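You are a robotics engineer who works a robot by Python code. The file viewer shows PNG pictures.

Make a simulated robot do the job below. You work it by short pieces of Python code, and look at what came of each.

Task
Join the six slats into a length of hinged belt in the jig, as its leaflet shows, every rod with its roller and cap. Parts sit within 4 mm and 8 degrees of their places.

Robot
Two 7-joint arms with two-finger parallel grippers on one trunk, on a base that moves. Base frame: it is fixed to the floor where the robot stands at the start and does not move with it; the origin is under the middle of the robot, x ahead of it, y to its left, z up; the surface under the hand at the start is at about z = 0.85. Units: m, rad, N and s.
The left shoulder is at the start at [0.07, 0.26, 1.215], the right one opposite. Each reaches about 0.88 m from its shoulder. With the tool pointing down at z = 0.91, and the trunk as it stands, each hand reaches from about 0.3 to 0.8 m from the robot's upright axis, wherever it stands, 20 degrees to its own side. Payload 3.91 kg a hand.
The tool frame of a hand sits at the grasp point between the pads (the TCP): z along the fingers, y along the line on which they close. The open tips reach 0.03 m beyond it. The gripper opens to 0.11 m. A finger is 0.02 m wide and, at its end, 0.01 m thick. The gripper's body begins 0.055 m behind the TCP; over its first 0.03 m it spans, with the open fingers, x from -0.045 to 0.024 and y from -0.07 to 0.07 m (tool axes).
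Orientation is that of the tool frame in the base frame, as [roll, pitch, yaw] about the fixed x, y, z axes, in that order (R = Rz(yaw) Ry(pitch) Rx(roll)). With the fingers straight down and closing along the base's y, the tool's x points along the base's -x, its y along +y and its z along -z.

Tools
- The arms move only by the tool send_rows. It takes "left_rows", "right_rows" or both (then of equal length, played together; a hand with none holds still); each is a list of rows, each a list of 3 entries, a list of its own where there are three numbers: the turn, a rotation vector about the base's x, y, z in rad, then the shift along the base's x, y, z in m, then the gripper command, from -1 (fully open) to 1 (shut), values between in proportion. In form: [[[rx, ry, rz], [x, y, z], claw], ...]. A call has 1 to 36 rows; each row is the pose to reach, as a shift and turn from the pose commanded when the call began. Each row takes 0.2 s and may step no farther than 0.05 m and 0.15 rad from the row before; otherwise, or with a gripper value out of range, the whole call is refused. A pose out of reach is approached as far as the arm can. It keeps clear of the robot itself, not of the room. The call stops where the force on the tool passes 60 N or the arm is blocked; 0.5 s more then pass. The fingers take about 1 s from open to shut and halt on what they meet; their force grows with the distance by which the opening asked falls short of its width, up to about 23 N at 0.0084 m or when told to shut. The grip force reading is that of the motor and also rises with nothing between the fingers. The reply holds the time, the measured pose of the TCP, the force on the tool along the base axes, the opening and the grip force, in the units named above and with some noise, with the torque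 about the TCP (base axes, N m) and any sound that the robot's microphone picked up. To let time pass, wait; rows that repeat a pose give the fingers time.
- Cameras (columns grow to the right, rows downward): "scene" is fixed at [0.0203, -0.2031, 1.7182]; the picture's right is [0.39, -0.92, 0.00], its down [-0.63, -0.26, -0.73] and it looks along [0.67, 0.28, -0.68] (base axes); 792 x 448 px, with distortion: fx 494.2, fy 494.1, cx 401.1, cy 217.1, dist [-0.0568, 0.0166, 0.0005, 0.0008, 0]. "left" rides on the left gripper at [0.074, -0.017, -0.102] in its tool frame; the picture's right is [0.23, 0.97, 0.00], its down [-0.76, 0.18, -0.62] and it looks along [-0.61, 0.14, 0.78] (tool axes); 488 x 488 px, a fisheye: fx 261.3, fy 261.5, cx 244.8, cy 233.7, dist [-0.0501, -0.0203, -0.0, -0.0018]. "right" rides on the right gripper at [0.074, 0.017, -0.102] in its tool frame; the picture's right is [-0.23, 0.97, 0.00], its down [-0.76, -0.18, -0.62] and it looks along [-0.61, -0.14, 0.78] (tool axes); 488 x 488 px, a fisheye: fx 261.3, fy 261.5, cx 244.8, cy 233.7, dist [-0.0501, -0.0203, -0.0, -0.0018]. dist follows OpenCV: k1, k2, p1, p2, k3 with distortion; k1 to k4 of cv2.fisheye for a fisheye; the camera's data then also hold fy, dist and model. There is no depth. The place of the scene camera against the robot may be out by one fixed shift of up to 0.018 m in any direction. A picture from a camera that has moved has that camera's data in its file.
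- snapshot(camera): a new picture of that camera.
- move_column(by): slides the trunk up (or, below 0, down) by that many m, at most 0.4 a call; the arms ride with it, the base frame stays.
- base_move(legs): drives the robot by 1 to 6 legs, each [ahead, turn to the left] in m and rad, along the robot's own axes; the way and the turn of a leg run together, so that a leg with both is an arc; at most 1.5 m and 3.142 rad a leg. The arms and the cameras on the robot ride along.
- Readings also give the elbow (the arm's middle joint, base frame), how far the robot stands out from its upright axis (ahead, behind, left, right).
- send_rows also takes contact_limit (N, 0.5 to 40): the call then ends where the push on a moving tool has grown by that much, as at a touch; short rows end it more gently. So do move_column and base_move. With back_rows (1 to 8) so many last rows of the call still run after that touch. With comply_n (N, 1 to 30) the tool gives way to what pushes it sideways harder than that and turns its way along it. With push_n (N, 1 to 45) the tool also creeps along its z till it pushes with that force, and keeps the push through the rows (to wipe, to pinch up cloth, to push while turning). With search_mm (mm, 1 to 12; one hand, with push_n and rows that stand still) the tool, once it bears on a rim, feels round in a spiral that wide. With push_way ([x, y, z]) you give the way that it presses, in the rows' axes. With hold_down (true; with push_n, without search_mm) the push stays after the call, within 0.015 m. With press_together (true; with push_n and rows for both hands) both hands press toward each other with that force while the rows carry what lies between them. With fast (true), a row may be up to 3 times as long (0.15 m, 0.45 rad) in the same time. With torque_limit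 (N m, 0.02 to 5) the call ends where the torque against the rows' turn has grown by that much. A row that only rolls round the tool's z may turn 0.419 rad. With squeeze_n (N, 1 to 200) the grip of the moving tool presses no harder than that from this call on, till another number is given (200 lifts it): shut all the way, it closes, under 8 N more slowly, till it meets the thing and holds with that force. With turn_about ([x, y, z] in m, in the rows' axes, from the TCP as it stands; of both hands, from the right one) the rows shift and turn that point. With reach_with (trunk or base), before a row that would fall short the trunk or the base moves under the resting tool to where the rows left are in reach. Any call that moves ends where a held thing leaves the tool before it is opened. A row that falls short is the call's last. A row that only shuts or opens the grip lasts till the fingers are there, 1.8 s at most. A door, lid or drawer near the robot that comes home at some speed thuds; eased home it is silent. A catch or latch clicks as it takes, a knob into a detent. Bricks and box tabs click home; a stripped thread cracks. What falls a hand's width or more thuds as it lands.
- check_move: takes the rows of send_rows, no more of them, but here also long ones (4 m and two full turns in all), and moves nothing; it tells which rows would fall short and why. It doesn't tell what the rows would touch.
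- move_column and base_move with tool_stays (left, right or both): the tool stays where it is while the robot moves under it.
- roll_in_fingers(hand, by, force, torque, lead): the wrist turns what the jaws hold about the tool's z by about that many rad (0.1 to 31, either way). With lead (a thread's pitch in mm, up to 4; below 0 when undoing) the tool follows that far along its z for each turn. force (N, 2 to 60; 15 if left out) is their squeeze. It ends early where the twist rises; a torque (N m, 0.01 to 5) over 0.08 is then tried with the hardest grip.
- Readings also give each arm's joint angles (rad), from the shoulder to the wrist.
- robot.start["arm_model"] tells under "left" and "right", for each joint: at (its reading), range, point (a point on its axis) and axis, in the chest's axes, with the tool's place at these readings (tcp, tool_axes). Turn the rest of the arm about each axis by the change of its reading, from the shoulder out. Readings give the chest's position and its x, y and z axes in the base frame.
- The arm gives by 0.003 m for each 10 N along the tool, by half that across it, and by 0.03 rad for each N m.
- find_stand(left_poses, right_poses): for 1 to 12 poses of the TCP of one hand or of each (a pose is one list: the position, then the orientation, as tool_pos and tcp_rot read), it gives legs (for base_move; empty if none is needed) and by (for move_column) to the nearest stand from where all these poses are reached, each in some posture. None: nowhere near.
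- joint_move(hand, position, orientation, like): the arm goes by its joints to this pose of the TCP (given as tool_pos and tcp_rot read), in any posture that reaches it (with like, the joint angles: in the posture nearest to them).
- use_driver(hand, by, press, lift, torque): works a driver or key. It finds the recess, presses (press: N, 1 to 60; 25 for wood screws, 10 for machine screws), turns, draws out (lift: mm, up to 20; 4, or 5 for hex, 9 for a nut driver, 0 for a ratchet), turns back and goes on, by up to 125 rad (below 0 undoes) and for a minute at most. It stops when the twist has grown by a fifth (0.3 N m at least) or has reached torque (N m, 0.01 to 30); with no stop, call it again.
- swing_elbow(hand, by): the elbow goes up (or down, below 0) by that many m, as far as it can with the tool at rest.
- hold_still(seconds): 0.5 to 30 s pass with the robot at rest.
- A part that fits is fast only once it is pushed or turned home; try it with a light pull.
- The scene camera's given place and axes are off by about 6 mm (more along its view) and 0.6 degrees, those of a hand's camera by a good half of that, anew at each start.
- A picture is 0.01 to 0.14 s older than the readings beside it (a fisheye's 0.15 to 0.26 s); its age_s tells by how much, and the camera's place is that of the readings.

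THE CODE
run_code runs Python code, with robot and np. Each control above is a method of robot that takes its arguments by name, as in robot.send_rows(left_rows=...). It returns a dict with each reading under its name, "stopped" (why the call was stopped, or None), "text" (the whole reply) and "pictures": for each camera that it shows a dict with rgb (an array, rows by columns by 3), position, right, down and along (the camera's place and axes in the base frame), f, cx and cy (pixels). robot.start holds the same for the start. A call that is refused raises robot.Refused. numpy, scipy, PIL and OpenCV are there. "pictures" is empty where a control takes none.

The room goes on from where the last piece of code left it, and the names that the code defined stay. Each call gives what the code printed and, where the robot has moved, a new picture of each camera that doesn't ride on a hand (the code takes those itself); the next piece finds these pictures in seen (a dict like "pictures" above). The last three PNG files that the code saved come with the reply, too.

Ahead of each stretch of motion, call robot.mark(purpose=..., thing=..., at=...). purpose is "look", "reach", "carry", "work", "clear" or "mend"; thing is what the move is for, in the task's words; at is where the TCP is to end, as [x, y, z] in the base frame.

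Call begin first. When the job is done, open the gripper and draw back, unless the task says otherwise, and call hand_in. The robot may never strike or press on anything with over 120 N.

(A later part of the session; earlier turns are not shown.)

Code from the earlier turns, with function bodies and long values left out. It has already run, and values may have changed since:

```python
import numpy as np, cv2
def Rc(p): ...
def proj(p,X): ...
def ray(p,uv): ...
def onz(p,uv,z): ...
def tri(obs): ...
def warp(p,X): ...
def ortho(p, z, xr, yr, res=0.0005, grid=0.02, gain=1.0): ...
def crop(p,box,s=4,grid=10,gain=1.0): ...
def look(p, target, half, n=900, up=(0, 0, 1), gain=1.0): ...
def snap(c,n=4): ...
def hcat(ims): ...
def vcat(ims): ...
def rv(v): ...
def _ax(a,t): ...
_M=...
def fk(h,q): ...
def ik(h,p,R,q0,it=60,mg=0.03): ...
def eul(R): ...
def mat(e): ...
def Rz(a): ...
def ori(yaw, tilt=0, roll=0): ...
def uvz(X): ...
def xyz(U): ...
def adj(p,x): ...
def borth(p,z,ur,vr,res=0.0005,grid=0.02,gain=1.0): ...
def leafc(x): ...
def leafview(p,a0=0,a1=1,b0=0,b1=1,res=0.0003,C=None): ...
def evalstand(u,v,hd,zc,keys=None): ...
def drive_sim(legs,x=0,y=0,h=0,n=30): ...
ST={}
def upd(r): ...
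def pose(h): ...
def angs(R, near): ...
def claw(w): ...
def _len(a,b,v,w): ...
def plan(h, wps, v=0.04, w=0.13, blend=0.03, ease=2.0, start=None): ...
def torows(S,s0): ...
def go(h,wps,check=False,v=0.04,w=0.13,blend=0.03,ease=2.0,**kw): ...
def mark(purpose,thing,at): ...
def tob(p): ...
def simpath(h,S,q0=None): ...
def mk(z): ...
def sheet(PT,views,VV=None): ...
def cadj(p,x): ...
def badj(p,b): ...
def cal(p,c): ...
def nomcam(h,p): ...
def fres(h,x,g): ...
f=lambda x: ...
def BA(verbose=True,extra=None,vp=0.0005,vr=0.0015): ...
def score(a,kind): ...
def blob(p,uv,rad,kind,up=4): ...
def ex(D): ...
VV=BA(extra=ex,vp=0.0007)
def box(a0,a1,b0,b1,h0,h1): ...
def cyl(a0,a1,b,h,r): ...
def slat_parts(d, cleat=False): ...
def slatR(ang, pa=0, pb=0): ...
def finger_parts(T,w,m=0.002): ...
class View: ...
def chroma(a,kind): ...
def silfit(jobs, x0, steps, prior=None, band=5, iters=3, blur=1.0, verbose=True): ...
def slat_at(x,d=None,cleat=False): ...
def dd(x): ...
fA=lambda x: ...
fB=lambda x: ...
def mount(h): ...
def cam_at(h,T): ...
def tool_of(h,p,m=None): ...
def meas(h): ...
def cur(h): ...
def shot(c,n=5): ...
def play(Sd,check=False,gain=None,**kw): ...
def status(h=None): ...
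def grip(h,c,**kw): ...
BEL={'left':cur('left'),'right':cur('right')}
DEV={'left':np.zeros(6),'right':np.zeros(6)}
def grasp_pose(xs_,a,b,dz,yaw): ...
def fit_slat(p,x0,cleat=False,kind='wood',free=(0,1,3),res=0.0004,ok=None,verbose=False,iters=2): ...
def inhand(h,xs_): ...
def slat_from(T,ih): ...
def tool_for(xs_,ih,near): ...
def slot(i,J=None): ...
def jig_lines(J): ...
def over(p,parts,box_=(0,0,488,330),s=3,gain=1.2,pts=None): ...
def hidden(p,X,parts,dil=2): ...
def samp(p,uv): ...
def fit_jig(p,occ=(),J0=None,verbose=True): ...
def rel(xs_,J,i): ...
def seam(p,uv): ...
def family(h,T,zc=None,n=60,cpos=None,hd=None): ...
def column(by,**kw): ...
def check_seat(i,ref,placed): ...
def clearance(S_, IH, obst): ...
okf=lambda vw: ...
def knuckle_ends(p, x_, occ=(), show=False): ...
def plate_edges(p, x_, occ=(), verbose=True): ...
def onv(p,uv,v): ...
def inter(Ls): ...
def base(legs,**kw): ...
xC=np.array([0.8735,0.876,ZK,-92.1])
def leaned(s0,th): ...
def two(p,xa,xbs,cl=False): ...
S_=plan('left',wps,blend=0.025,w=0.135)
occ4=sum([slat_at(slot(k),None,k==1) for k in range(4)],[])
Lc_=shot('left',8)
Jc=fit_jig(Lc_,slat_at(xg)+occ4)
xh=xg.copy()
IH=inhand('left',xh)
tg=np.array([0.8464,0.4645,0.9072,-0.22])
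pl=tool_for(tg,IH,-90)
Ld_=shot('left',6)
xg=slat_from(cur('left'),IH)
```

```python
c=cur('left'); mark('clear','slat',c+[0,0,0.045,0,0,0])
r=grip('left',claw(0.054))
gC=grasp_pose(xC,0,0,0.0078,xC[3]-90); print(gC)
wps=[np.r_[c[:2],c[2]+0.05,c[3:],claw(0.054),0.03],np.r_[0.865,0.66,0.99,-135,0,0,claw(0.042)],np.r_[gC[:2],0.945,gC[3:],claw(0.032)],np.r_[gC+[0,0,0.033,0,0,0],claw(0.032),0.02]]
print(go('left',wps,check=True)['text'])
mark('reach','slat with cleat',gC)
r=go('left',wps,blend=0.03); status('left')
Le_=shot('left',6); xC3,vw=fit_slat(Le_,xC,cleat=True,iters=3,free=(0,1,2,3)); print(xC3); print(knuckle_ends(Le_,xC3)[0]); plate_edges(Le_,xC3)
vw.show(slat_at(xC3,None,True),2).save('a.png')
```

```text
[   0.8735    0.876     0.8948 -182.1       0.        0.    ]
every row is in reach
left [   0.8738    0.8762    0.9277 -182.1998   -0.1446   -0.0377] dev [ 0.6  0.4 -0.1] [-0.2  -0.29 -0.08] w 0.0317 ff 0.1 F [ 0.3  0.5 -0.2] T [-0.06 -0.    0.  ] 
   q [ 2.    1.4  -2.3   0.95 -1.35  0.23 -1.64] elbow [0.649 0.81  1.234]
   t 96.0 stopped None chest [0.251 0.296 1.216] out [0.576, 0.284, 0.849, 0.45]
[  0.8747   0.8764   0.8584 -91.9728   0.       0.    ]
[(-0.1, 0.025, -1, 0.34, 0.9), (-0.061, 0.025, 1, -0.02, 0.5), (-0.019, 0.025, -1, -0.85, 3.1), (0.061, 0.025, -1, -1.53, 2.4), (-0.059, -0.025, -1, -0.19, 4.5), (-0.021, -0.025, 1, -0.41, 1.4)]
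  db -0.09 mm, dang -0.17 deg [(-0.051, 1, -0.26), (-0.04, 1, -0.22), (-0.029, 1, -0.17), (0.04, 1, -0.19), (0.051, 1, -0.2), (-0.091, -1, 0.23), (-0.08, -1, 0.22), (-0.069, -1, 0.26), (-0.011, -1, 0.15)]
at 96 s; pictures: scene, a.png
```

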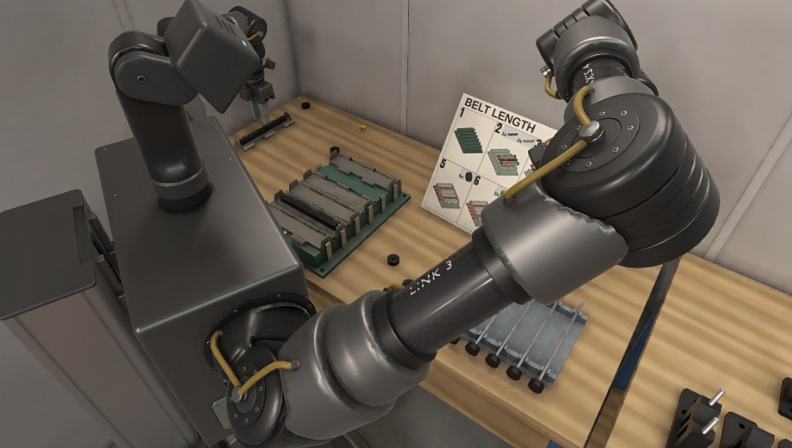

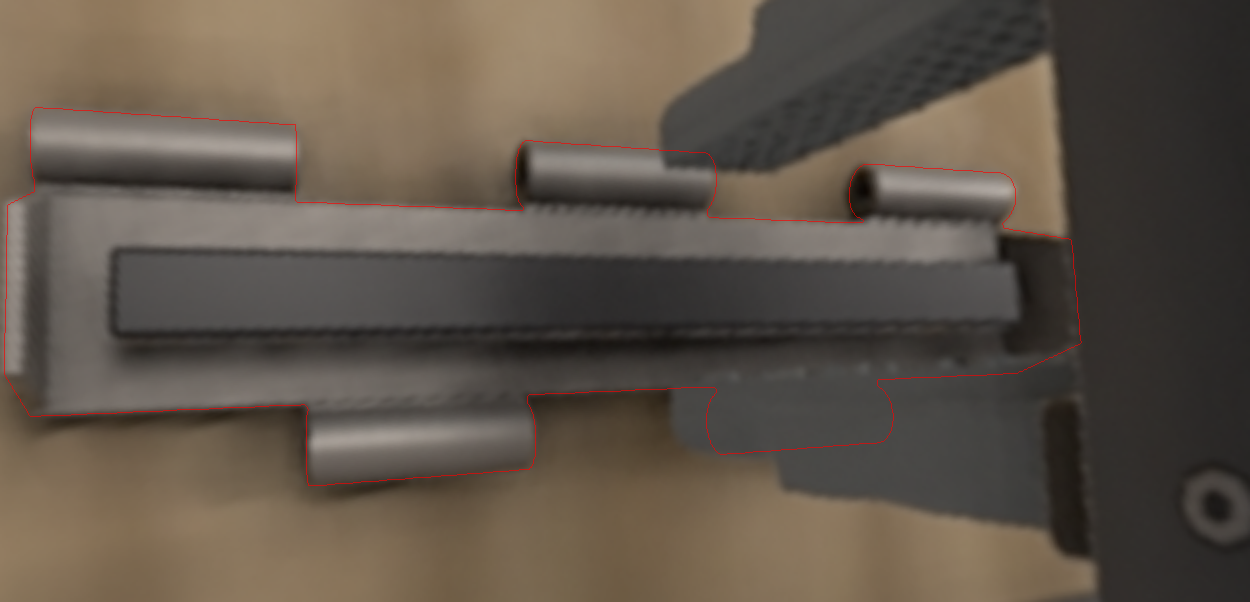

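```python
xC3[2]-=0.0009; gC=grasp_pose(xC3,0,0,0,xC3[3]-90); gC[2]=xC3[2]+0.0378
r=go('left',[np.r_[gC+[0,0,0.016,0,0,0],claw(0.030),0.02],np.r_[gC,claw(0.026),0.012]],blend=0.008,ease=1.5)
r=grip('left',1.0); status('left')
Lf_=shot('left',5); xf=xC3.copy(); xf[3]=cur('left')[3]+90+0.05; xf,vw=fit_slat(Lf_,xf,cleat=True,free=(0,1)); print(xf); print(knuckle_ends(Lf_,xf)[0]); plate_edges(Lf_,xf)
IH=inhand('left',xf); print(IH[0])
assert abs(ST['left_grip_width']-0.0139)<0.001
pl=tool_for(np.r_[0.7962,0.4646,0.908,-0.22],IH,-90); c=cur('left'); print(pl)
wps=[np.r_[c[:3]+[0,-0.003,0.04],c[3:],1,0.025],np.r_[0.865,0.80,0.995,c[3]+10,0,0,1],np.r_[pl[:2],0.995,pl[3:],1],np.r_[pl[:2],pl[2]+0.022,pl[3:],1,0.02]]
S_=plan('left',wps,blend=0.025); OB=[((0.56,0.355,0.85),(0.885,0.575,0.93)),((0,0.975,0),(1.2,1.1,2))]
cl=[round(clearance(S_[:-3],IH,[o]),3) for o in OB]; print(len(S_),cl, go('left',wps,check=True)['text']); assert min(cl)>0.012
mark('carry','slat with cleat',pl)
r=play({'left':S_}); status('left')
Lg_=shot('left',8); xg=slat_from(cur('left'),IH); print(xg)
print('held',knuckle_ends(Lg_,xg)[0]); plate_edges(Lg_,xg)
for k in (3,5):
    x_=np.r_[0.5962+0.05*k,0.4646,0.9075,-0.22]; print(k,x_,knuckle_ends(Lg_,x_,slat_at(xg))[0]); plate_edges(Lg_,x_,slat_at(xg))
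two(Lg_,xg,[np.r_[0.5962+0.05*k,0.4646,0.9075,-0.22] for k in (3,5)],True).save('a.png')
```

```text
left [   0.8747    0.8764    0.8953 -181.9728    0.        0.    ] dev [ 0.4  0.2 -0.9] [0.2  0.32 0.18] w 0.0138 ff 24.0 F [ 0.8 -0.2 -0.8] T [ 0.14  0.09 -0.06] 
   q [ 1.85  1.37 -2.3   0.93 -1.23  0.32 -1.6 ] elbow [0.656 0.8   1.222]
   t 98.1 stopped None chest [0.251 0.296 1.216] out [0.576, 0.284, 0.851, 0.45]
[  0.8743   0.8762   0.8575 -91.9228   0.       0.    ]
[(-0.1, 0.025, -1, -0.25, 0.5), (-0.061, 0.025, 1, -1.95, 0.0), (-0.019, 0.025, -1, -0.49, 2.5), (-0.059, -0.025, -1, -0.54, 5.2), (-0.021, -0.025, 1, -0.92, 0.3)]
  db -0.29 mm, dang -0.27 deg [(-0.051, 1, -0.09), (-0.04, 1, -0.1), (-0.029, 1, -0.14), (-0.091, -1, 0.11), (-0.08, -1, 0.12), (-0.069, -1, 0.1)]
[-0.0004  0.0001  0.0378]
[  0.7961   0.465    0.9458 -90.27    -0.       0.    ]
18 [np.float64(0.021), np.float64(0.065)] left hand would fall short: row 5, 6, 7, 8, 9, 10 (row 5: joint 3, 5 at its end (1 is at the shoulder); short by 0.038 m and 0.087 rad; another posture of the arm reaches the last pose; with reach_with the robot looks for a place from which the rows are in reach)
OFF left [  0.0734   0.3644   0.0033 -85.6565   0.1853   0.112 ]
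left hand out of reach, approached as far as the arm can: row 5 (row 5: joint 3, 5 at its end (1 is at the shoulder); short by 0.04 m and 0.087 rad)
left [   0.8328    0.6472    0.9694 -133.0982    0.0927    0.056 ] dev [ 73.4 364.4   3.3] [-85.66   0.19   0.11] w 0.0138 ff 23.2 F [ 0.2  0.1 -4.7] T [-0.02 -0.05  0.02] 
   q [ 2.35  1.41 -2.5   1.18 -1.48  0.17 -1.36] elbow [0.635 0.813 1.258]
   t 99.9 stopped None chest [0.251 0.298 1.216] out [0.576, 0.284, 0.813, 0.449]
[  0.8326   0.6468   0.9316 -43.0483   0.0559  -0.0927]
held [(-0.1, 0.025, -1, -3.0, 0.2), (-0.061, 0.025, 1, 2.16, 0.1), (-0.019, 0.025, -1, -1.21, 2.5), (-0.059, -0.025, -1, -0.39, 4.3), (-0.021, -0.025, 1, -2.85, 0.1)]
  db -1.31 mm, dang -1.13 deg [(-0.051, 1, -0.45), (-0.091, -1, 0.32), (-0.08, -1, 0.34), (-0.069, -1, 0.4)]
Traceback (most recent call last):
  File "code67", line 17, in <module>
    x_=np.r_[0.5962+0.05*k,0.4646,0.9075,-0.22]; print(k,x_,knuckle_ends(Lg_,x_,slat_at(xg))[0]); plate_edges(Lg_,x_,slat_at(xg))
                                                            ~~~~~~~~~~~~^^^^^^^^^^^^^^^^^^^^
  File "code43", line 16, in knuckle_ends
    return out,hcat(strips)
               ~~~~^^^^^^^^
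ValueError: max() iterable argument is empty
at 100 s; pictures: scene
```

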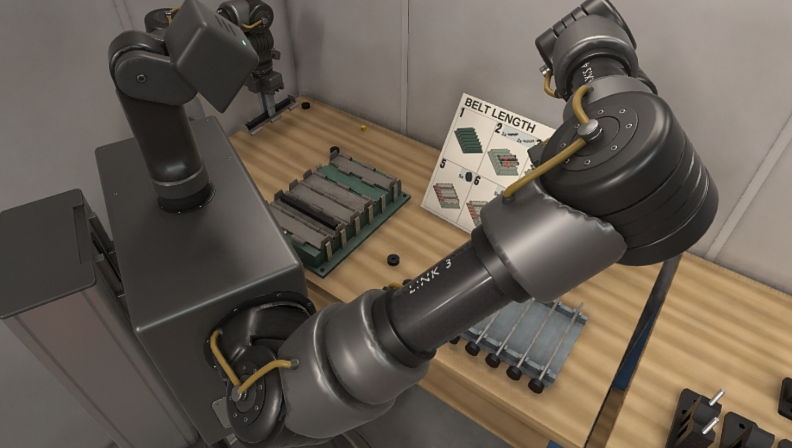

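```python
print(ST['text'])
BEL['left'][3]=-176; BEL['left']=meas('left'); DEV['left']=np.zeros(6); status('left')
_play=play
def play(Sd,check=False,force=False,**kw):
    if check: return _play(Sd,check=True)
    if not force and max(len(S) for S in Sd.values())>1:
        t=_play(Sd,check=True)['text']
        if 'every row is in reach' not in t: raise RuntimeError(t)
    r=_play(Sd,**kw)
    if 'out of reach' in r['text'] or 'short by' in r['text']:
        for h in Sd: BEL[h]=meas(h)
        raise RuntimeError('fell short')
    return r
c=cur('left')
for wps in ([np.r_[0.86,0.76,0.965,c[3]+12,0,0,1],np.r_[0.84,0.66,0.992,-138,0,0,1],np.r_[pl[:2],0.995,pl[3:],1],np.r_[pl[:2],pl[2]+0.022,pl[3:],1,0.02]],):
    S_=plan('left',wps,blend=0.025); print([round(clearance(S_[:-3],IH,[o]),3) for o in OB], go('left',wps,check=True)['text'])
    o=simpath('left',S_); print(np.round([e for q,e,p in o],3))
```

```text
clock: 99.9
left_tool_pos: [1.0297, 0.619, 0.9707]
left_tcp_rot: [3.14, 0.002, -0.149]
left_contact_force: [0.2, 0.1, -4.7]
left_wrist_torque: [-0.03, -0.04, 0.02]
left_grip_width: 0.0138
left_finger_force: 23.2
left_joint angles: [2.353, 1.407, -2.499, 1.18, -1.477, 0.168, -1.36]
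left_elbow: [0.7967, 0.6545, 1.2582]
left hand out of reach, approached as far as the arm can: row 5 (row 5: joint 3, 5 at its end (1 is at the shoulder); short by 0.04 m and 0.087 rad)
right_tool_pos: [0.6023, -0.247, 1.2254]
right_tcp_rot: [-3.141, -0.001, 2.503]
right_contact_force: [-0.4, -0.6, -0.7]
right_wrist_torque: [0.0, -0.04, 0.0]
right_grip_width: 0.11
right_finger_force: 0.0
right_joint angles: [2.382, 0.37, -2.035, 1.574, -1.468, 0.744, 2.635]
right_elbow: [0.353, -0.2607, 1.472]
left joints allow a turn about the tool's z of: [1.571, -4.363]
trunk travel left (down, up): [-0.725, 0.215]
robot x, y, heading: [0.3069, 0.2394, -0.64]
stands out: [0.576, 0.284, 0.813, 0.449]
chest position: [0.3096, 0.2361, 1.216]
chest axes: [[0.8051, -0.5931, -0.0005], [0.5931, 0.8051, -0.0008], [0.0008, 0.0003, 1.0]]
left [   0.8695    0.8295    0.9711 -175.9265    0.1853    0.112 ] dev [0. 0. 0.] [0. 0. 0.] w 0.0138 ff 23.2 F [ 0.2  0.1 -4.7] T [-0.02 -0.05  0.02] 
   q [ 2.35  1.41 -2.5   1.18 -1.48  0.17 -1.36] elbow [0.635 0.813 1.258]
   t 99.9 stopped None chest [0.251 0.298 1.216] out [0.576, 0.284, 0.813, 0.449]
[np.float64(0.016), np.float64(0.114)] every row is in reach
[0.001 0.    0.    0.    0.    0.    0.    0.    0.    0.    0.    0.    0.    0.    0.   ]
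at 100 s; pictures: scene
```

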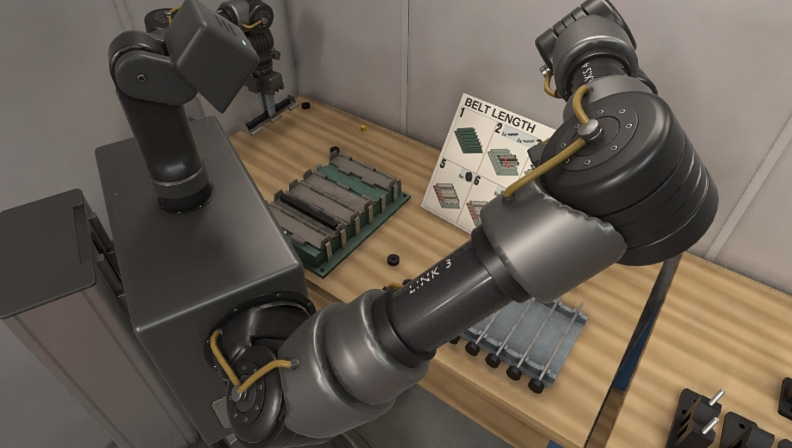

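```python
wps=[np.r_[0.86,0.76,0.968,c[3]+12,0,0,1],np.r_[0.84,0.66,0.994,-138,0,0,1],np.r_[pl[:2],0.995,pl[3:],1],np.r_[pl[:2],0.982,pl[3:],1,0.02]]
r=go('left',wps,blend=0.025); status('left')
Lg_=shot('left',8); xg=slat_from(cur('left'),IH); print(xg)
print('held',knuckle_ends(Lg_,xg)[0]); plate_edges(Lg_,xg)
for k in (3,5):
    x_=np.r_[0.5962+0.05*k,0.4646,0.9075,-0.22]; print(k,x_,knuckle_ends(Lg_,x_,slat_at(xg))[0]); plate_edges(Lg_,x_,slat_at(xg))
two(Lg_,xg,[np.r_[0.5962+0.05*k,0.4646,0.9075,-0.22] for k in (3,5)],True).save('a.png')
```

```text
left [  0.7965   0.4653   0.982  -90.1764   0.0718   0.0135] dev [ 0.9  0.6 -0. ] [0.19 0.14 0.03] w 0.0138 ff 22.7 F [-0.8  0.3 -4.3] T [-0.01 -0.   -0.05] 
   q [ 2.12  0.92 -2.26  2.14 -1.2   0.14  1.54] elbow [0.736 0.68  1.328]
   t 103.2 stopped None chest [0.25  0.297 1.218] out [0.576, 0.284, 0.628, 0.449]
[ 0.7966  0.4648  0.9442 -0.1264  0.0134 -0.0718]
held [(-0.1, 0.025, -1, -0.57, 1.8), (-0.061, 0.025, 1, -1.02, 0.5), (-0.019, 0.025, -1, -1.16, 2.4), (-0.059, -0.025, -1, -0.94, 1.6), (-0.021, -0.025, 1, -0.25, 0.6)]
  db -0.04 mm, dang 0.07 deg [(-0.051, 1, -0.14), (-0.04, 1, -0.15), (-0.029, 1, 0.03), (-0.091, -1, -0.07), (-0.08, -1, -0.17), (-0.069, -1, -0.16)]
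3 [ 0.7462  0.4646  0.9075 -0.22  ] [(-0.1, 0.025, -1, -1.38, 1.7), (-0.061, 0.025, 1, -1.63, 1.4), (-0.059, -0.025, -1, -1.56, 3.7), (-0.021, -0.025, 1, -2.37, 3.7), (0.021, -0.025, -1, -2.45, 3.4), (0.059, -0.025, 1, -3.3, 2.3)]
  db 0.28 mm, dang 0.01 deg [(-0.091, -1, 0.22), (-0.08, -1, 0.2), (-0.069, -1, 0.24), (-0.011, -1, 0.46), (0.0, -1, 0.35), (0.011, -1, 0.39), (0.069, -1, 0.34), (0.08, -1, 0.31), (0.091, -1, -0.21)]
5 [ 0.8462  0.4646  0.9075 -0.22  ] [(-0.1, 0.025, -1, -1.24, 0.5), (-0.061, 0.025, 1, -1.72, 2.4), (-0.019, 0.025, -1, -2.36, 4.3), (0.019, 0.025, 1, -2.29, 1.3)]
  db -1.59 mm, dang 0.16 deg [(-0.051, 1, -1.74), (-0.04, 1, -1.71), (-0.029, 1, -1.64), (0.029, 1, -1.51)]
at 103 s; pictures: scene, a.png
```

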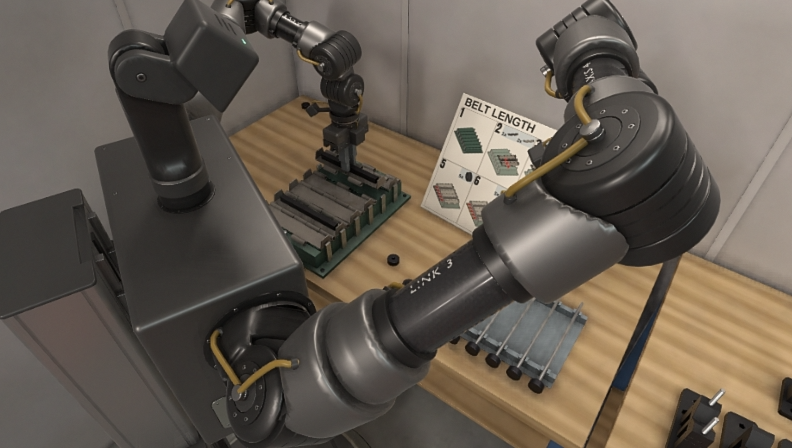

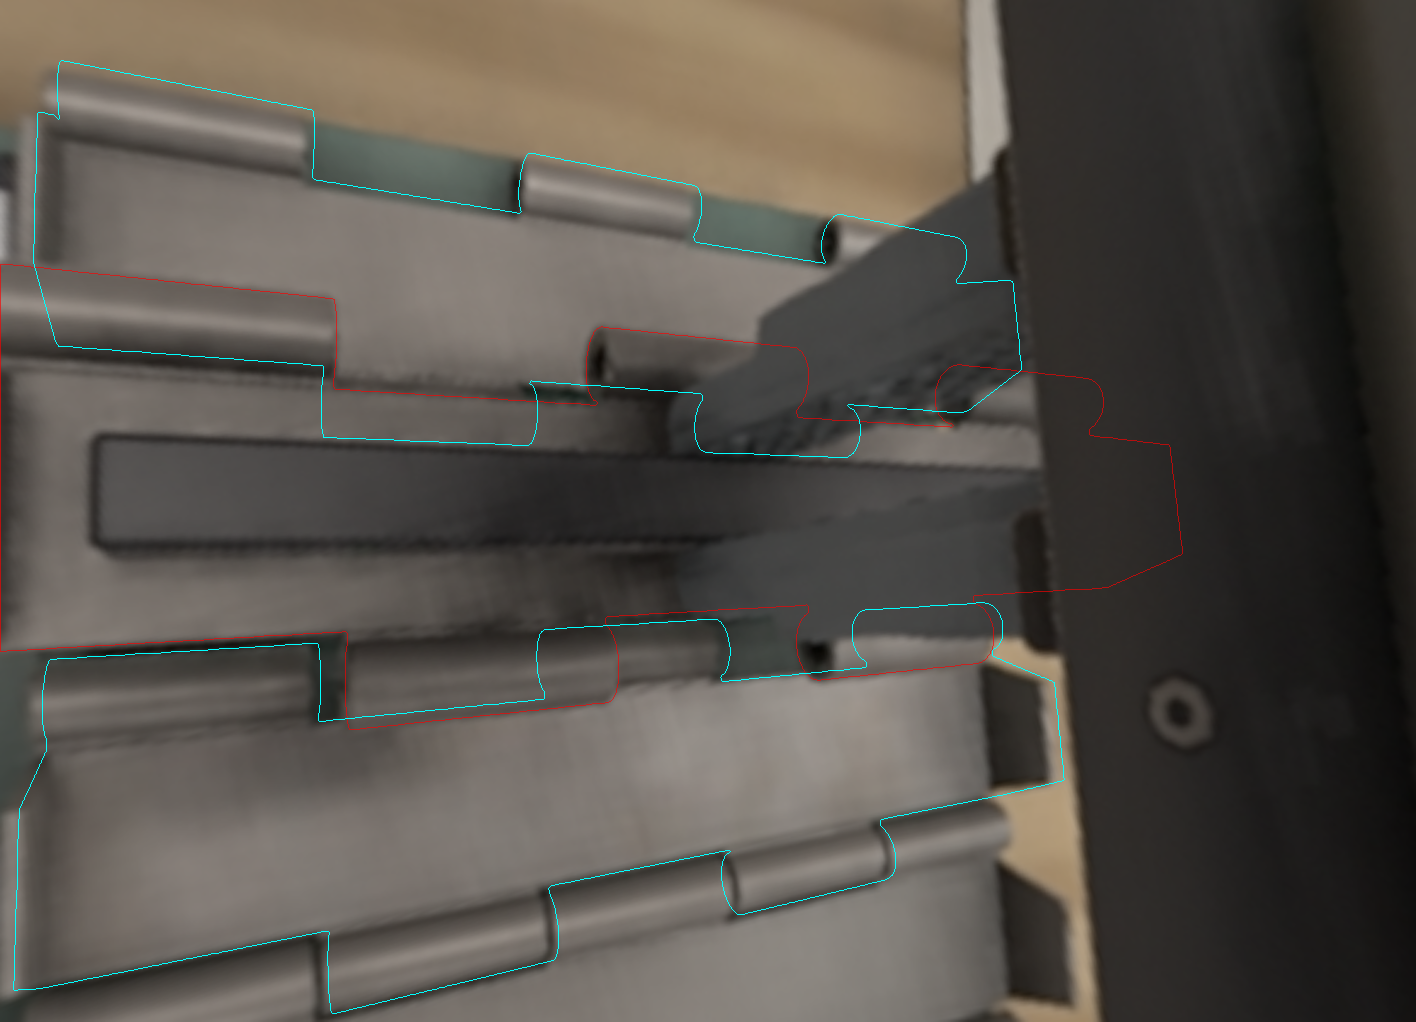

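```python
xh=xg.copy(); xh[0]=0.7965; xh[1]=0.4656; xh[3]+=0.05; IH=inhand('left',xh)
tg=np.array([0.7958,0.46615,0.9072,-0.14]); pl=tool_for(tg,IH,-90); print(pl)
r=go('left',[np.r_[pl+[0,0,0.026,0,0,0],1,0.006],np.r_[pl,1,0.005]],blend=0.002,ease=1.0,contact_limit=8); status('left')
Lo=shot('left',6); xg=slat_from(cur('left'),IH); print(xg)
View(Lo,xg[:3],0.125,0.09,0.0003,ax=[0,-1,0]).show(None,1.7).save('a.png')
```

```text
[  0.7958   0.4658   0.945  -90.24     0.      -0.0001]
left [  0.7958   0.4658   0.945  -90.24     0.      -0.0001] dev [ 0.4 -0.8  0.2] [0.06 0.17 0.02] w 0.0138 ff 23.1 F [-0.7 -0.4 -3.7] T [0.02 0.03 0.03] 
   q [ 2.    0.93 -2.24  2.12 -1.17  0.06  1.52] elbow [0.745 0.679 1.299]
   t 105.3 stopped None chest [0.25  0.298 1.214] out [0.576, 0.284, 0.629, 0.449]
[ 0.7958  0.4662  0.9072 -0.14    0.      0.    ]
at 105 s; pictures: scene, a.png
```

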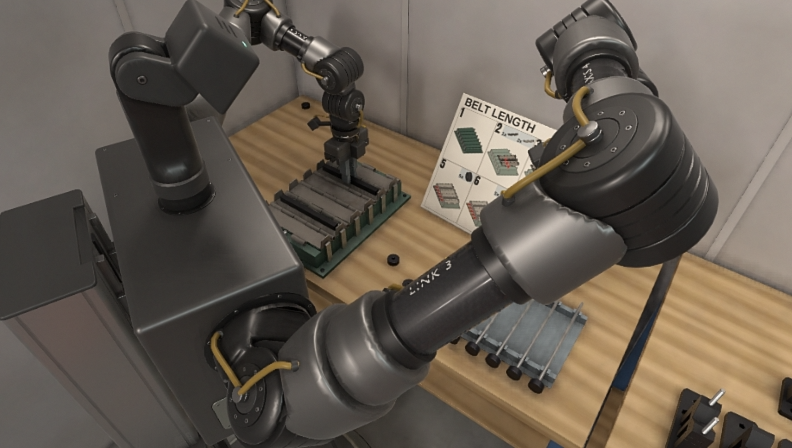

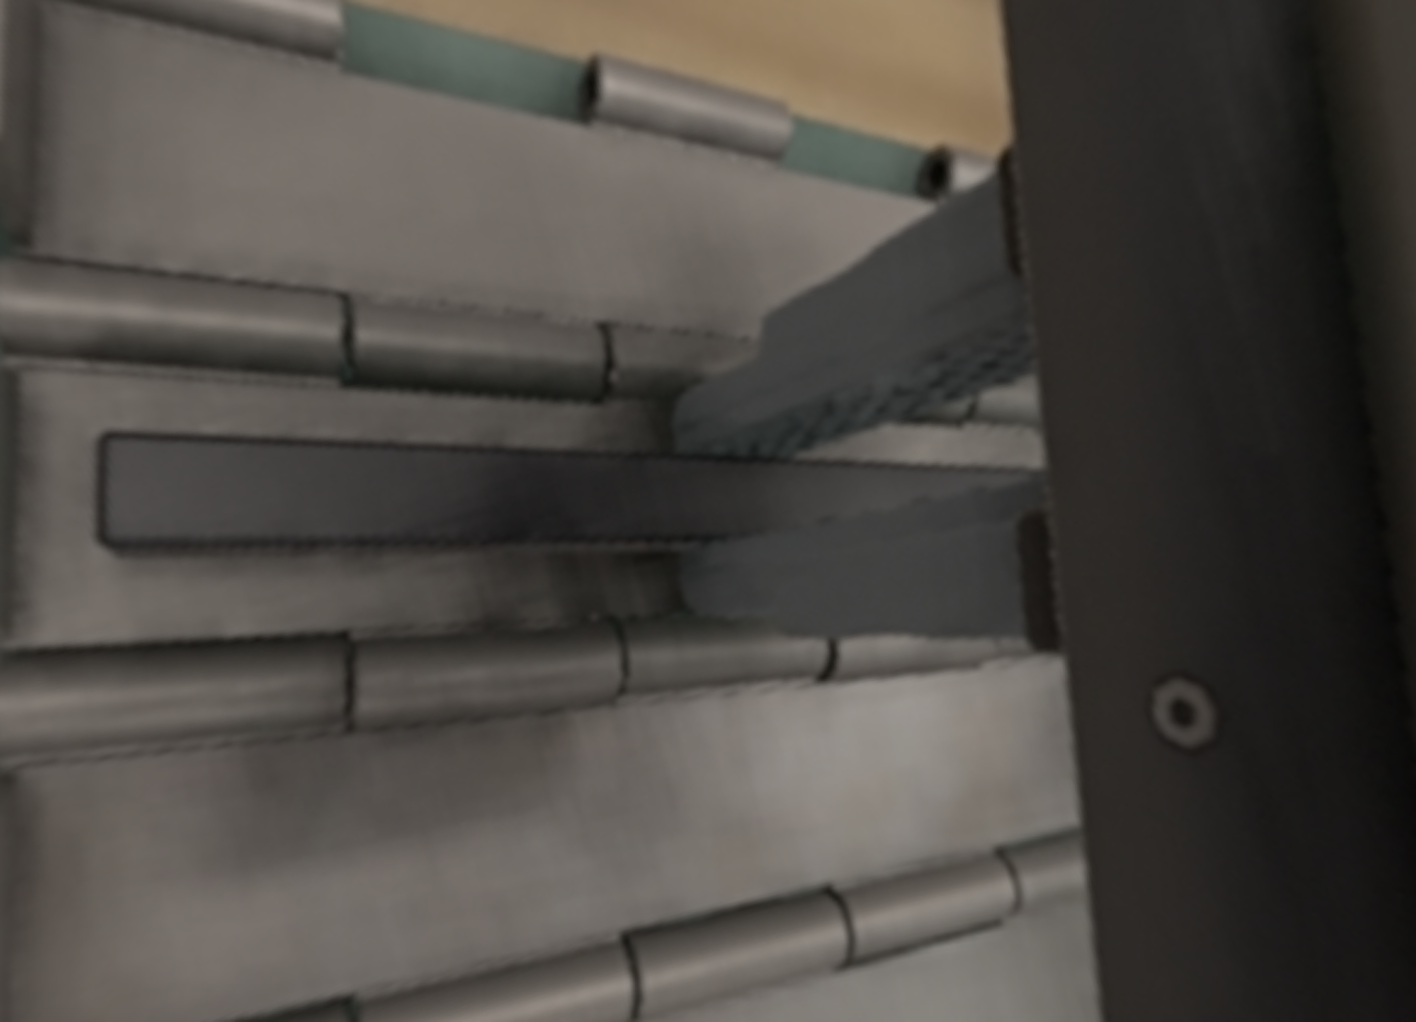

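```python
c=cur('left'); c2=c+[0,0,-0.0008,0,0,0]
r=play({'left':np.array([np.r_[c2,1]])}); status('left')
mark('clear','slat with cleat',c+[0,0,0.06,0,0,0])
r=grip('left',claw(0.028))
Rq=shot('right',12)
hcat([ortho(VV['R2'],0.8735,(0.55,0.83),(-0.18,0.06),res=0.0003,grid=0.02,gain=1.2),ortho(Rq,0.8735,(0.55,0.83),(-0.18,0.06),res=0.0003,grid=0.02,gain=1.2)]).save('a.png')
crop(VV['S0'],(440,255,600,400),s=7,grid=10,gain=1.3).save('b.png')
```

```text
left [  0.7958   0.4658   0.9442 -90.24     0.      -0.0001] dev [ 0.5 -0.8  0.9] [0.   0.19 0.03] w 0.0138 ff 22.6 F [-0.5 -0.3 -2.5] T [ 0.27 -0.01  0.03] 
   q [ 2.    0.93 -2.24  2.12 -1.17  0.06  1.52] elbow [0.745 0.679 1.299]
   t 105.7 stopped None chest [0.25  0.298 1.214] out [0.576, 0.284, 0.629, 0.449]
at 107 s; pictures: scene, a.png, b.png
```

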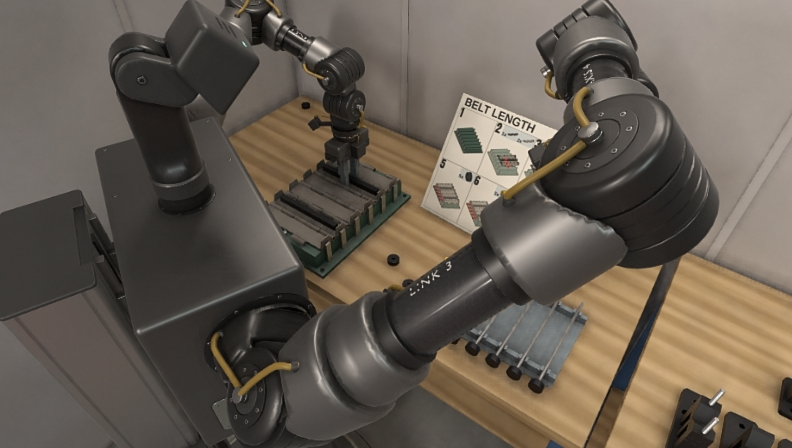

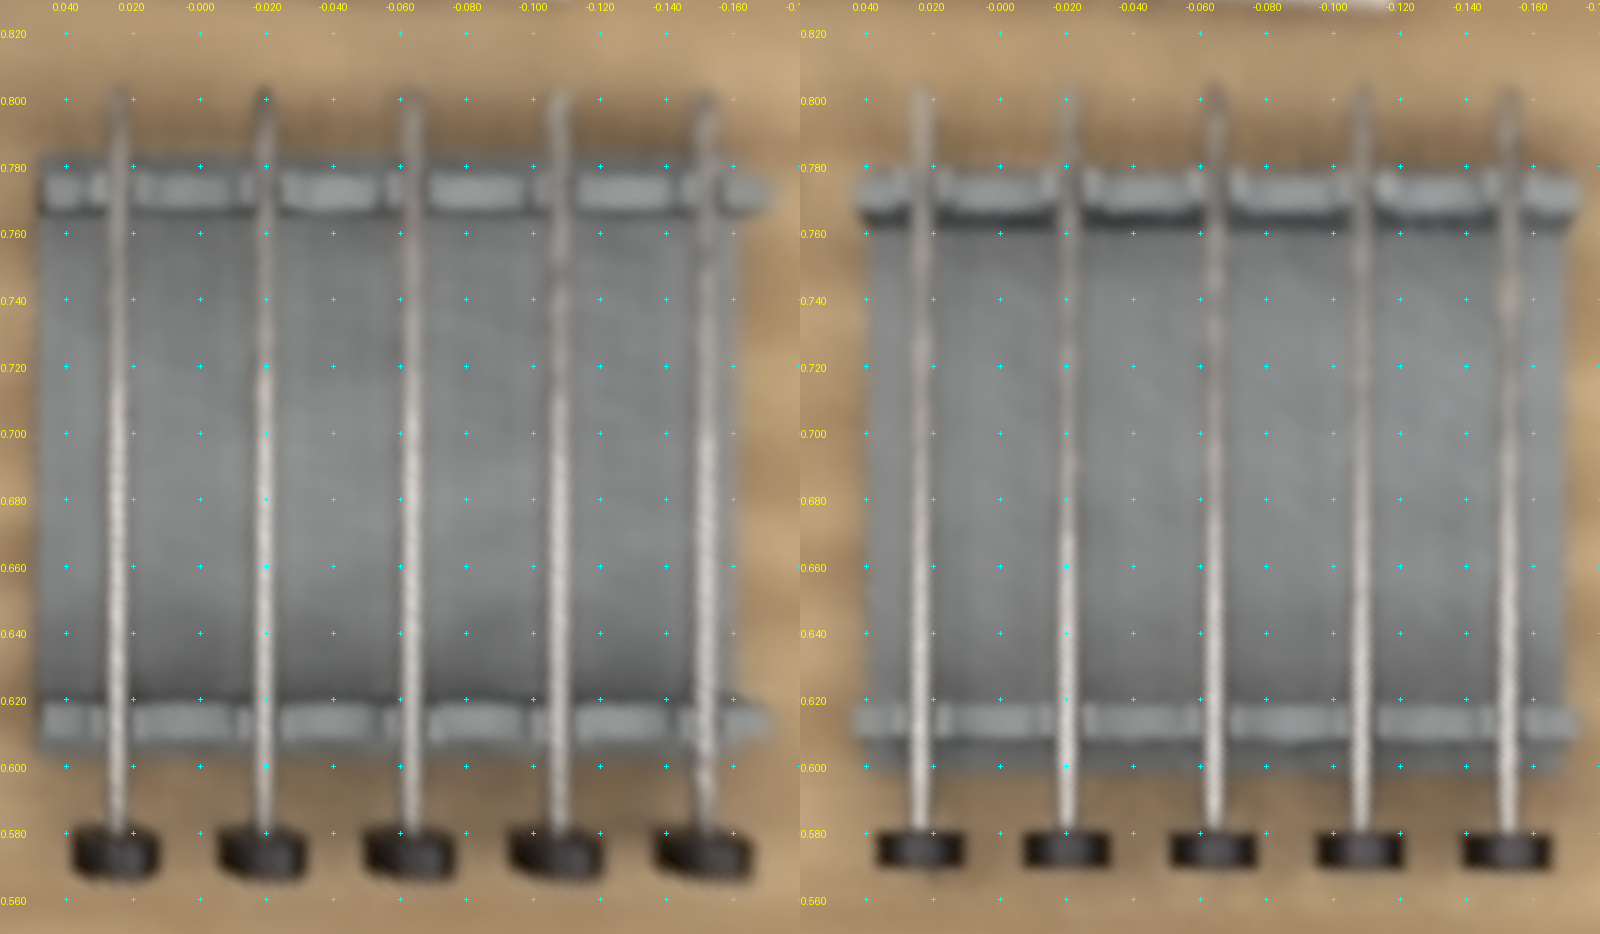

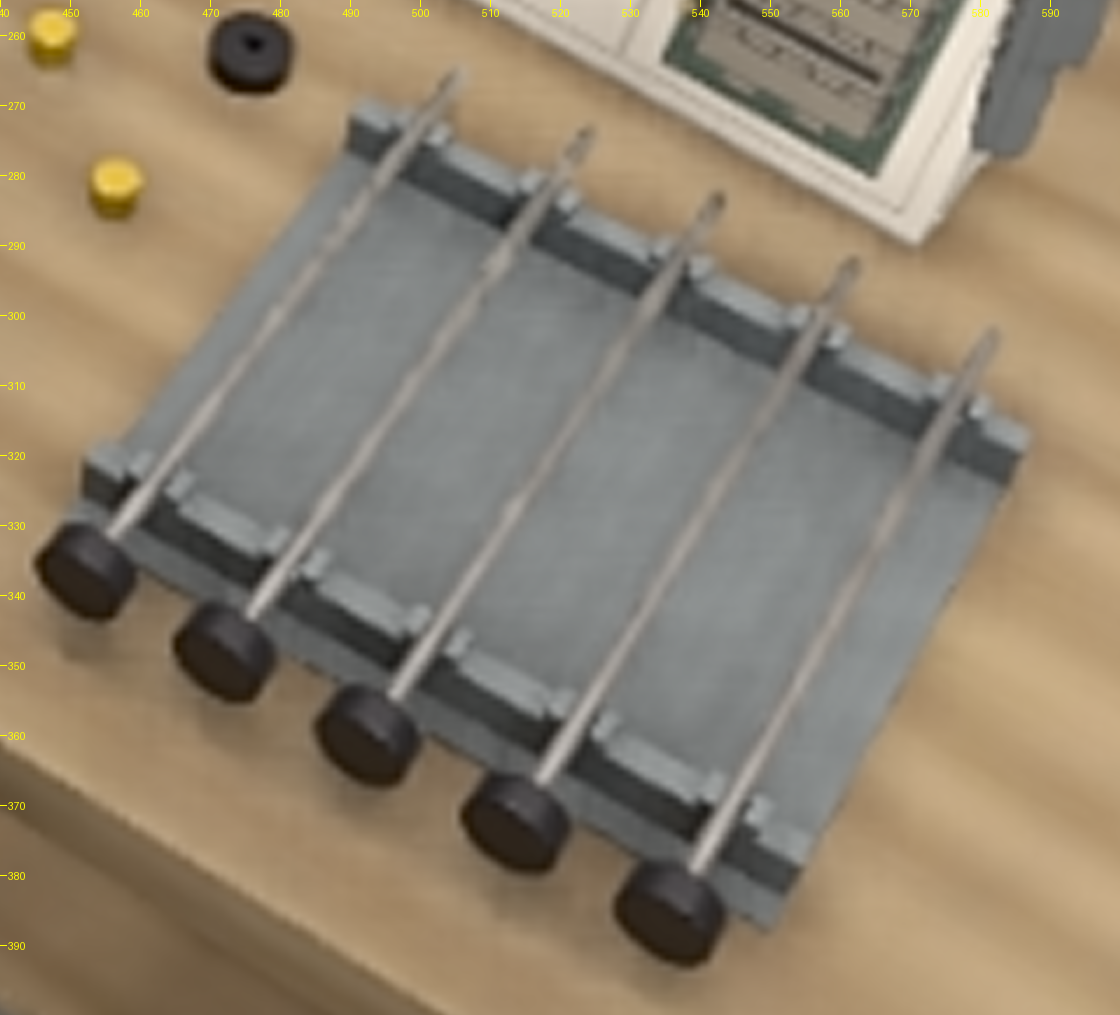

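```python
from scipy.optimize import minimize
def margin(h,T,cpos,hd,q0):
    # best least distance to the joint limits in the present branch of postures
    Rb=Rz(np.radians(hd)); p=Rb.T@(np.array(T[:3])-cpos); R=Rb.T@ori(*T[3:6]); rg=_M[h]['rg']
    q=np.array(q0,float); P0,Q0,_,_=fk(h,q)
    q,e=ik(h,p,R,q,it=80,mg=0.0)
    if e>1e-3: return -e*10,q
    best=(np.minimum(q-rg[:,0],rg[:,1]-q).min(),q)
    for sgn in (1,-1):
        qq=q.copy(); prev=None
        for k in range(14):
            P,Q,pts,axs=fk(h,qq); J=np.vstack([np.cross(axs,P-pts).T,axs.T]); n=np.linalg.svd(J)[2][-1]
            n*=sgn*np.sign(n[2]) if prev is None else np.sign(n@prev); prev=n
            qq,e=ik(h,p,R,qq+0.1*n,it=10,mg=0.0)
            if e>1e-3: break
            m=np.minimum(qq-rg[:,0],rg[:,1]-qq).min()
            if m>best[0]: best=(m,qq.copy())
            elif m<best[0]-0.1: break
    return best
def rodposes(y0):
    return {'p1':((0.573,0.024,0.895,y0,0,0),[1.8,0.5,-2.1,2.3,-1.2,-0.1,2.7-np.radians(y0)]),'p1up':((0.573,0.024,0.93,y0,0,0),[1.8,0.5,-2.1,2.3,-1.2,-0.1,2.7-np.radians(y0)]),'p5':((0.573,-0.152,0.895,y0,0,0),[1.9,1.1,-2.3,2.2,-1.2,-0.1,2.5-np.radians(y0)]),
    'i1a':((0.6205,0.12,0.93,y0+90,0,0),[1.8,0.3,-2.05,2.3,-1.1,-0.1,1.9-np.radians(y0)]),'i1b':((0.6205,0.35,0.93,y0+90,0,0),[1.9,-0.25,-2.0,1.9,-1,0.1,2.1-np.radians(y0)]),'i5b':((0.8205,0.35,0.93,y0+90,0,0),[1.85,-0.3,-2.3,1.1,-0.8,0.6,1.6-np.radians(y0)]),'i5up':((0.8205,0.33,0.98,y0+90,0,0),[1.85,-0.3,-2.3,1.1,-0.8,0.6,1.6-np.radians(y0)])}
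for (u,v,hd,zc) in [(0.248,0.30,0,1.215),(0.248,0.30,-3,1.215),(0.248,0.30,-3,1.28),(0.22,0.312,0,1.215),(0.22,0.312,-3,1.215),(0.21,0.317,0,1.215),(0.21,0.317,0,1.26),(0.20,0.322,3,1.215)]:
    for y0 in (0,180):
        print((u,v,hd,zc),y0,{k:round(float(margin('right',T,np.array([u,v,zc]),hd,q0)[0]),2) for k,(T,q0) in rodposes(y0).items()})
```

```text
(0.248, 0.3, 0, 1.215) 0 {'p1': -0.27, 'p1up': -0.33, 'p5': 0.22, 'i1a': 0.16, 'i1b': 0.22, 'i5b': 0.14, 'i5up': 0.2}
(0.248, 0.3, 0, 1.215) 180 {'p1': 0.01, 'p1up': -0.09, 'p5': 0.22, 'i1a': 0.16, 'i1b': 0.22, 'i5b': 0.14, 'i5up': 0.2}
(0.248, 0.3, -3, 1.215) 0 {'p1': -0.25, 'p1up': -0.34, 'p5': 0.25, 'i1a': 0.2, 'i1b': 0.18, 'i5b': 0.04, 'i5up': 0.12}
(0.248, 0.3, -3, 1.215) 180 {'p1': 0.05, 'p1up': 0.01, 'p5': 0.25, 'i1a': 0.2, 'i1b': 0.18, 'i5b': 0.04, 'i5up': 0.12}
(0.248, 0.3, -3, 1.28) 0 {'p1': -0.13, 'p1up': -0.2, 'p5': 0.37, 'i1a': 0.3, 'i1b': 0.17, 'i5b': 0.0, 'i5up': 0.11}
(0.248, 0.3, -3, 1.28) 180 {'p1': 0.17, 'p1up': 0.1, 'p5': 0.37, 'i1a': 0.3, 'i1b': 0.17, 'i5b': 0.0, 'i5up': 0.11}
(0.22, 0.312, 0, 1.215) 0 {'p1': -0.15, 'p1up': -0.2, 'p5': 0.25, 'i1a': 0.24, 'i1b': 0.27, 'i5b': 0.1, 'i5up': 0.18}
(0.22, 0.312, 0, 1.215) 180 {'p1': 0.1, 'p1up': 0.05, 'p5': 0.25, 'i1a': 0.24, 'i1b': 0.27, 'i5b': 0.1, 'i5up': 0.18}
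(0.22, 0.312, -3, 1.215) 0 {'p1': -0.13, 'p1up': -0.17, 'p5': 0.27, 'i1a': 0.3, 'i1b': 0.21, 'i5b': -0.02, 'i5up': 0.07}
(0.22, 0.312, -3, 1.215) 180 {'p1': 0.15, 'p1up': 0.1, 'p5': 0.27, 'i1a': 0.3, 'i1b': 0.21, 'i5b': -0.02, 'i5up': 0.07}
(0.21, 0.317, 0, 1.215) 0 {'p1': -0.1, 'p1up': -0.15, 'p5': 0.26, 'i1a': 0.28, 'i1b': 0.28, 'i5b': 0.08, 'i5up': 0.16}
(0.21, 0.317, 0, 1.215) 180 {'p1': 0.14, 'p1up': 0.09, 'p5': 0.26, 'i1a': 0.28, 'i1b': 0.28, 'i5b': 0.08, 'i5up': 0.16}
(0.21, 0.317, 0, 1.26) 0 {'p1': -0.02, 'p1up': -0.08, 'p5': 0.33, 'i1a': 0.33, 'i1b': 0.27, 'i5b': 0.06, 'i5up': 0.16}
(0.21, 0.317, 0, 1.26) 180 {'p1': 0.21, 'p1up': 0.15, 'p5': 0.33, 'i1a': 0.33, 'i1b': 0.27, 'i5b': 0.06, 'i5up': 0.16}
(0.2, 0.322, 3, 1.215) 0 {'p1': -0.07, 'p1up': -0.11, 'p5': 0.22, 'i1a': 0.26, 'i1b': 0.34, 'i5b': 0.18, 'i5up': 0.25}
(0.2, 0.322, 3, 1.215) 180 {'p1': 0.13, 'p1up': 0.08, 'p5': 0.22, 'i1a': 0.26, 'i1b': 0.34, 'i5b': 0.18, 'i5up': 0.25}
at 107 s; pictures: none, as the robot has not moved
```

```python
r=column(0.04); status()
OBSV=np.array([0.70,0.525,1.03,-90,25,0])
wl=[np.r_[cur('left')[:2]+[-0.01,0.005],1.005,-90,4,0,claw(0.05)],np.r_[OBSV,-1]]
wr=[np.r_[0.575,0.0,1.02,130,0,0,claw(0.06)],np.r_[0.573,0.024,0.945,180,0,0,claw(0.034)]]
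Sd={'left':plan('left',wl),'right':plan('right',wr,blend=0.06,w=0.135)}
print({h:len(Sd[h]) for h in Sd},play(Sd,check=True)['text'])
for h in Sd:
    o=simpath(h,Sd[h]); print(h,max(e for q,e,p in o),o[-1][0],o[-1][2][3])
for hd,cp in [(1,[0.214,0.307,1.255])]:
    print(margin('left',OBSV,np.array(cp),hd,[1.9,0.6,-2.1,2,-1,0.3,1.3]),{k:round(float(margin('right',T,np.array(cp),hd,q0)[0]),2) for k,(T,q0) in rodposes(180).items()})
```

```text
left [  0.7961   0.4651   0.9835 -90.2105  -0.1178  -0.2026] dev [ 0.5 -1.1 -1.2] [ 0.05 -0.2  -0.34] w 0.0278 ff 0.0 F [-0.5  0.7 -0.8] T [-0.02 -0.02 -0.05] 
   q [ 1.99  0.93 -2.23  2.11 -1.18  0.06  1.52] elbow [0.746 0.678 1.338]
right [  0.6407  -0.1096   1.2647 -23.9989  -0.1138   0.0806] dev [-0.6  1.2 -0.7] [-0.03  0.06  0.05] w 0.11 ff 0.1 F [ 0.  -0.2 -0.3] T [ 0.02 -0.05 -0.03] 
   q [ 2.39  0.37 -2.05  1.57 -1.46  0.75  2.63] elbow [ 0.4   -0.174  1.51 ]
   t 107.7 stopped None chest [0.25  0.296 1.254] out [0.577, 0.284, 0.628, 0.449]
{'left': 6, 'right': 29} every row is in reach
left 0.00014337481572730923 [ 2.2732  1.6126 -2.149   2.4602 -1.246   0.1983  1.3266] [0.5883 0.8457 1.2473]
right 0.0001748597237970694 [ 1.887   0.1805 -2.2079  2.1467 -0.923  -0.0275 -0.1312] [ 0.5239 -0.1562  1.3534]
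(np.float64(0.5340569447225432), array([ 1.8599,  0.7858, -1.962 ,  1.9792, -0.9095,  0.2783,  1.2322])) {'p1': 0.17, 'p1up': 0.11, 'p5': 0.31, 'i1a': 0.3, 'i1b': 0.26, 'i5b': 0.08, 'i5up': 0.18}
at 108 s; pictures: scene
```

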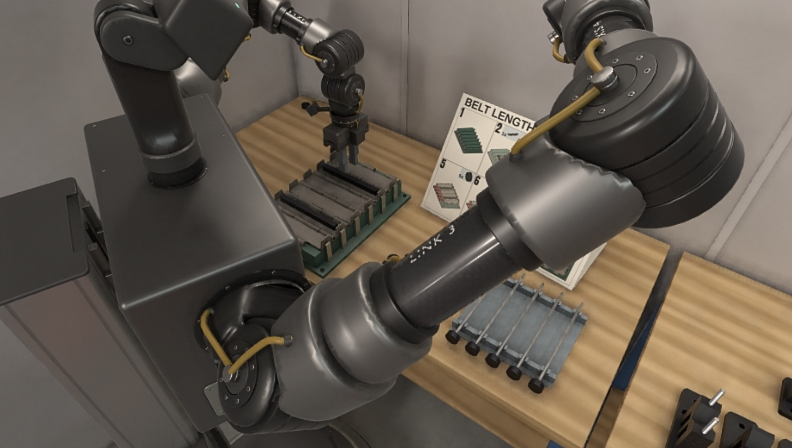

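```python
Sd={'left':plan('left',wl,v=0.02,w=0.07),'right':plan('right',wr,blend=0.06,w=0.135)}
mark('reach','rod',[0.573,0.024,0.895])
r=play(Sd); status()
Rr=shot('right',6); Lr_=shot('left',6)
r=base([[-0.035,np.radians(25)]],tool_stays='both'); status()
R5=shot('right',8); L5=shot('left',8)
crop(R5,(0,0,488,330),s=3,grid=20,gain=1.2).save('a.png'); crop(L5,(0,0,488,330),s=3,grid=20,gain=1.2).save('b.png')
```

```text
left [  0.6998   0.5246   1.0299 -89.9447  25.0284   0.0938] dev [-0.4 -0.7 -0.3] [0.11 0.06 0.19] w 0.1099 ff 0.0 F [ 0.1 -0.8  0.2] T [ 0.01  0.   -0.02] 
   q [ 2.22  1.61 -2.1   2.46 -1.24  0.2   1.32] elbow [0.587 0.847 1.247]
right [  0.5732   0.0237   0.9455 180.0721   0.1286   0.0575] dev [ 0.3 -0.5  1. ] [0.14 0.26 0.11] w 0.0344 ff 0.1 F [0.6 0.5 0.4] T [ 0.01  0.   -0.01] 
   q [ 1.9   0.17 -2.22  2.14 -0.9  -0.02 -0.13] elbow [ 0.525 -0.152  1.359]
   t 113.7 stopped None chest [0.249 0.297 1.253] out [0.505, 0.284, 0.711, 0.379]
base [0.2158 0.3028] 1.3700272154358646
left [  0.7001   0.5253   1.0313 -89.7644  24.8902  -0.2193] dev [0. 0. 0.] [0. 0. 0.] w 0.1099 ff 0.0 F [-0.2 -0.8  0. ] T [-0.04 -0.05  0.03] 
   q [ 1.94  0.76 -2.09  1.98 -0.82  0.3   1.25] elbow [0.551 0.815 1.347]
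right [  0.5737   0.0233   0.9457 180.2402   0.0343  -0.2301] dev [0. 0. 0.] [0. 0. 0.] w 0.0344 ff 0.1 F [-0.4 -1.4 -0.1] T [-0.03 -0.02  0.01] 
   q [ 1.96  0.65 -2.43  2.43 -0.92 -0.22  0.02] elbow [ 0.59  -0.164  1.352]
   t 118.0 stopped None chest [0.214 0.303 1.256] out [0.561, 0.284, 0.58, 0.555]
at 118 s; pictures: scene, a.png, b.png
```

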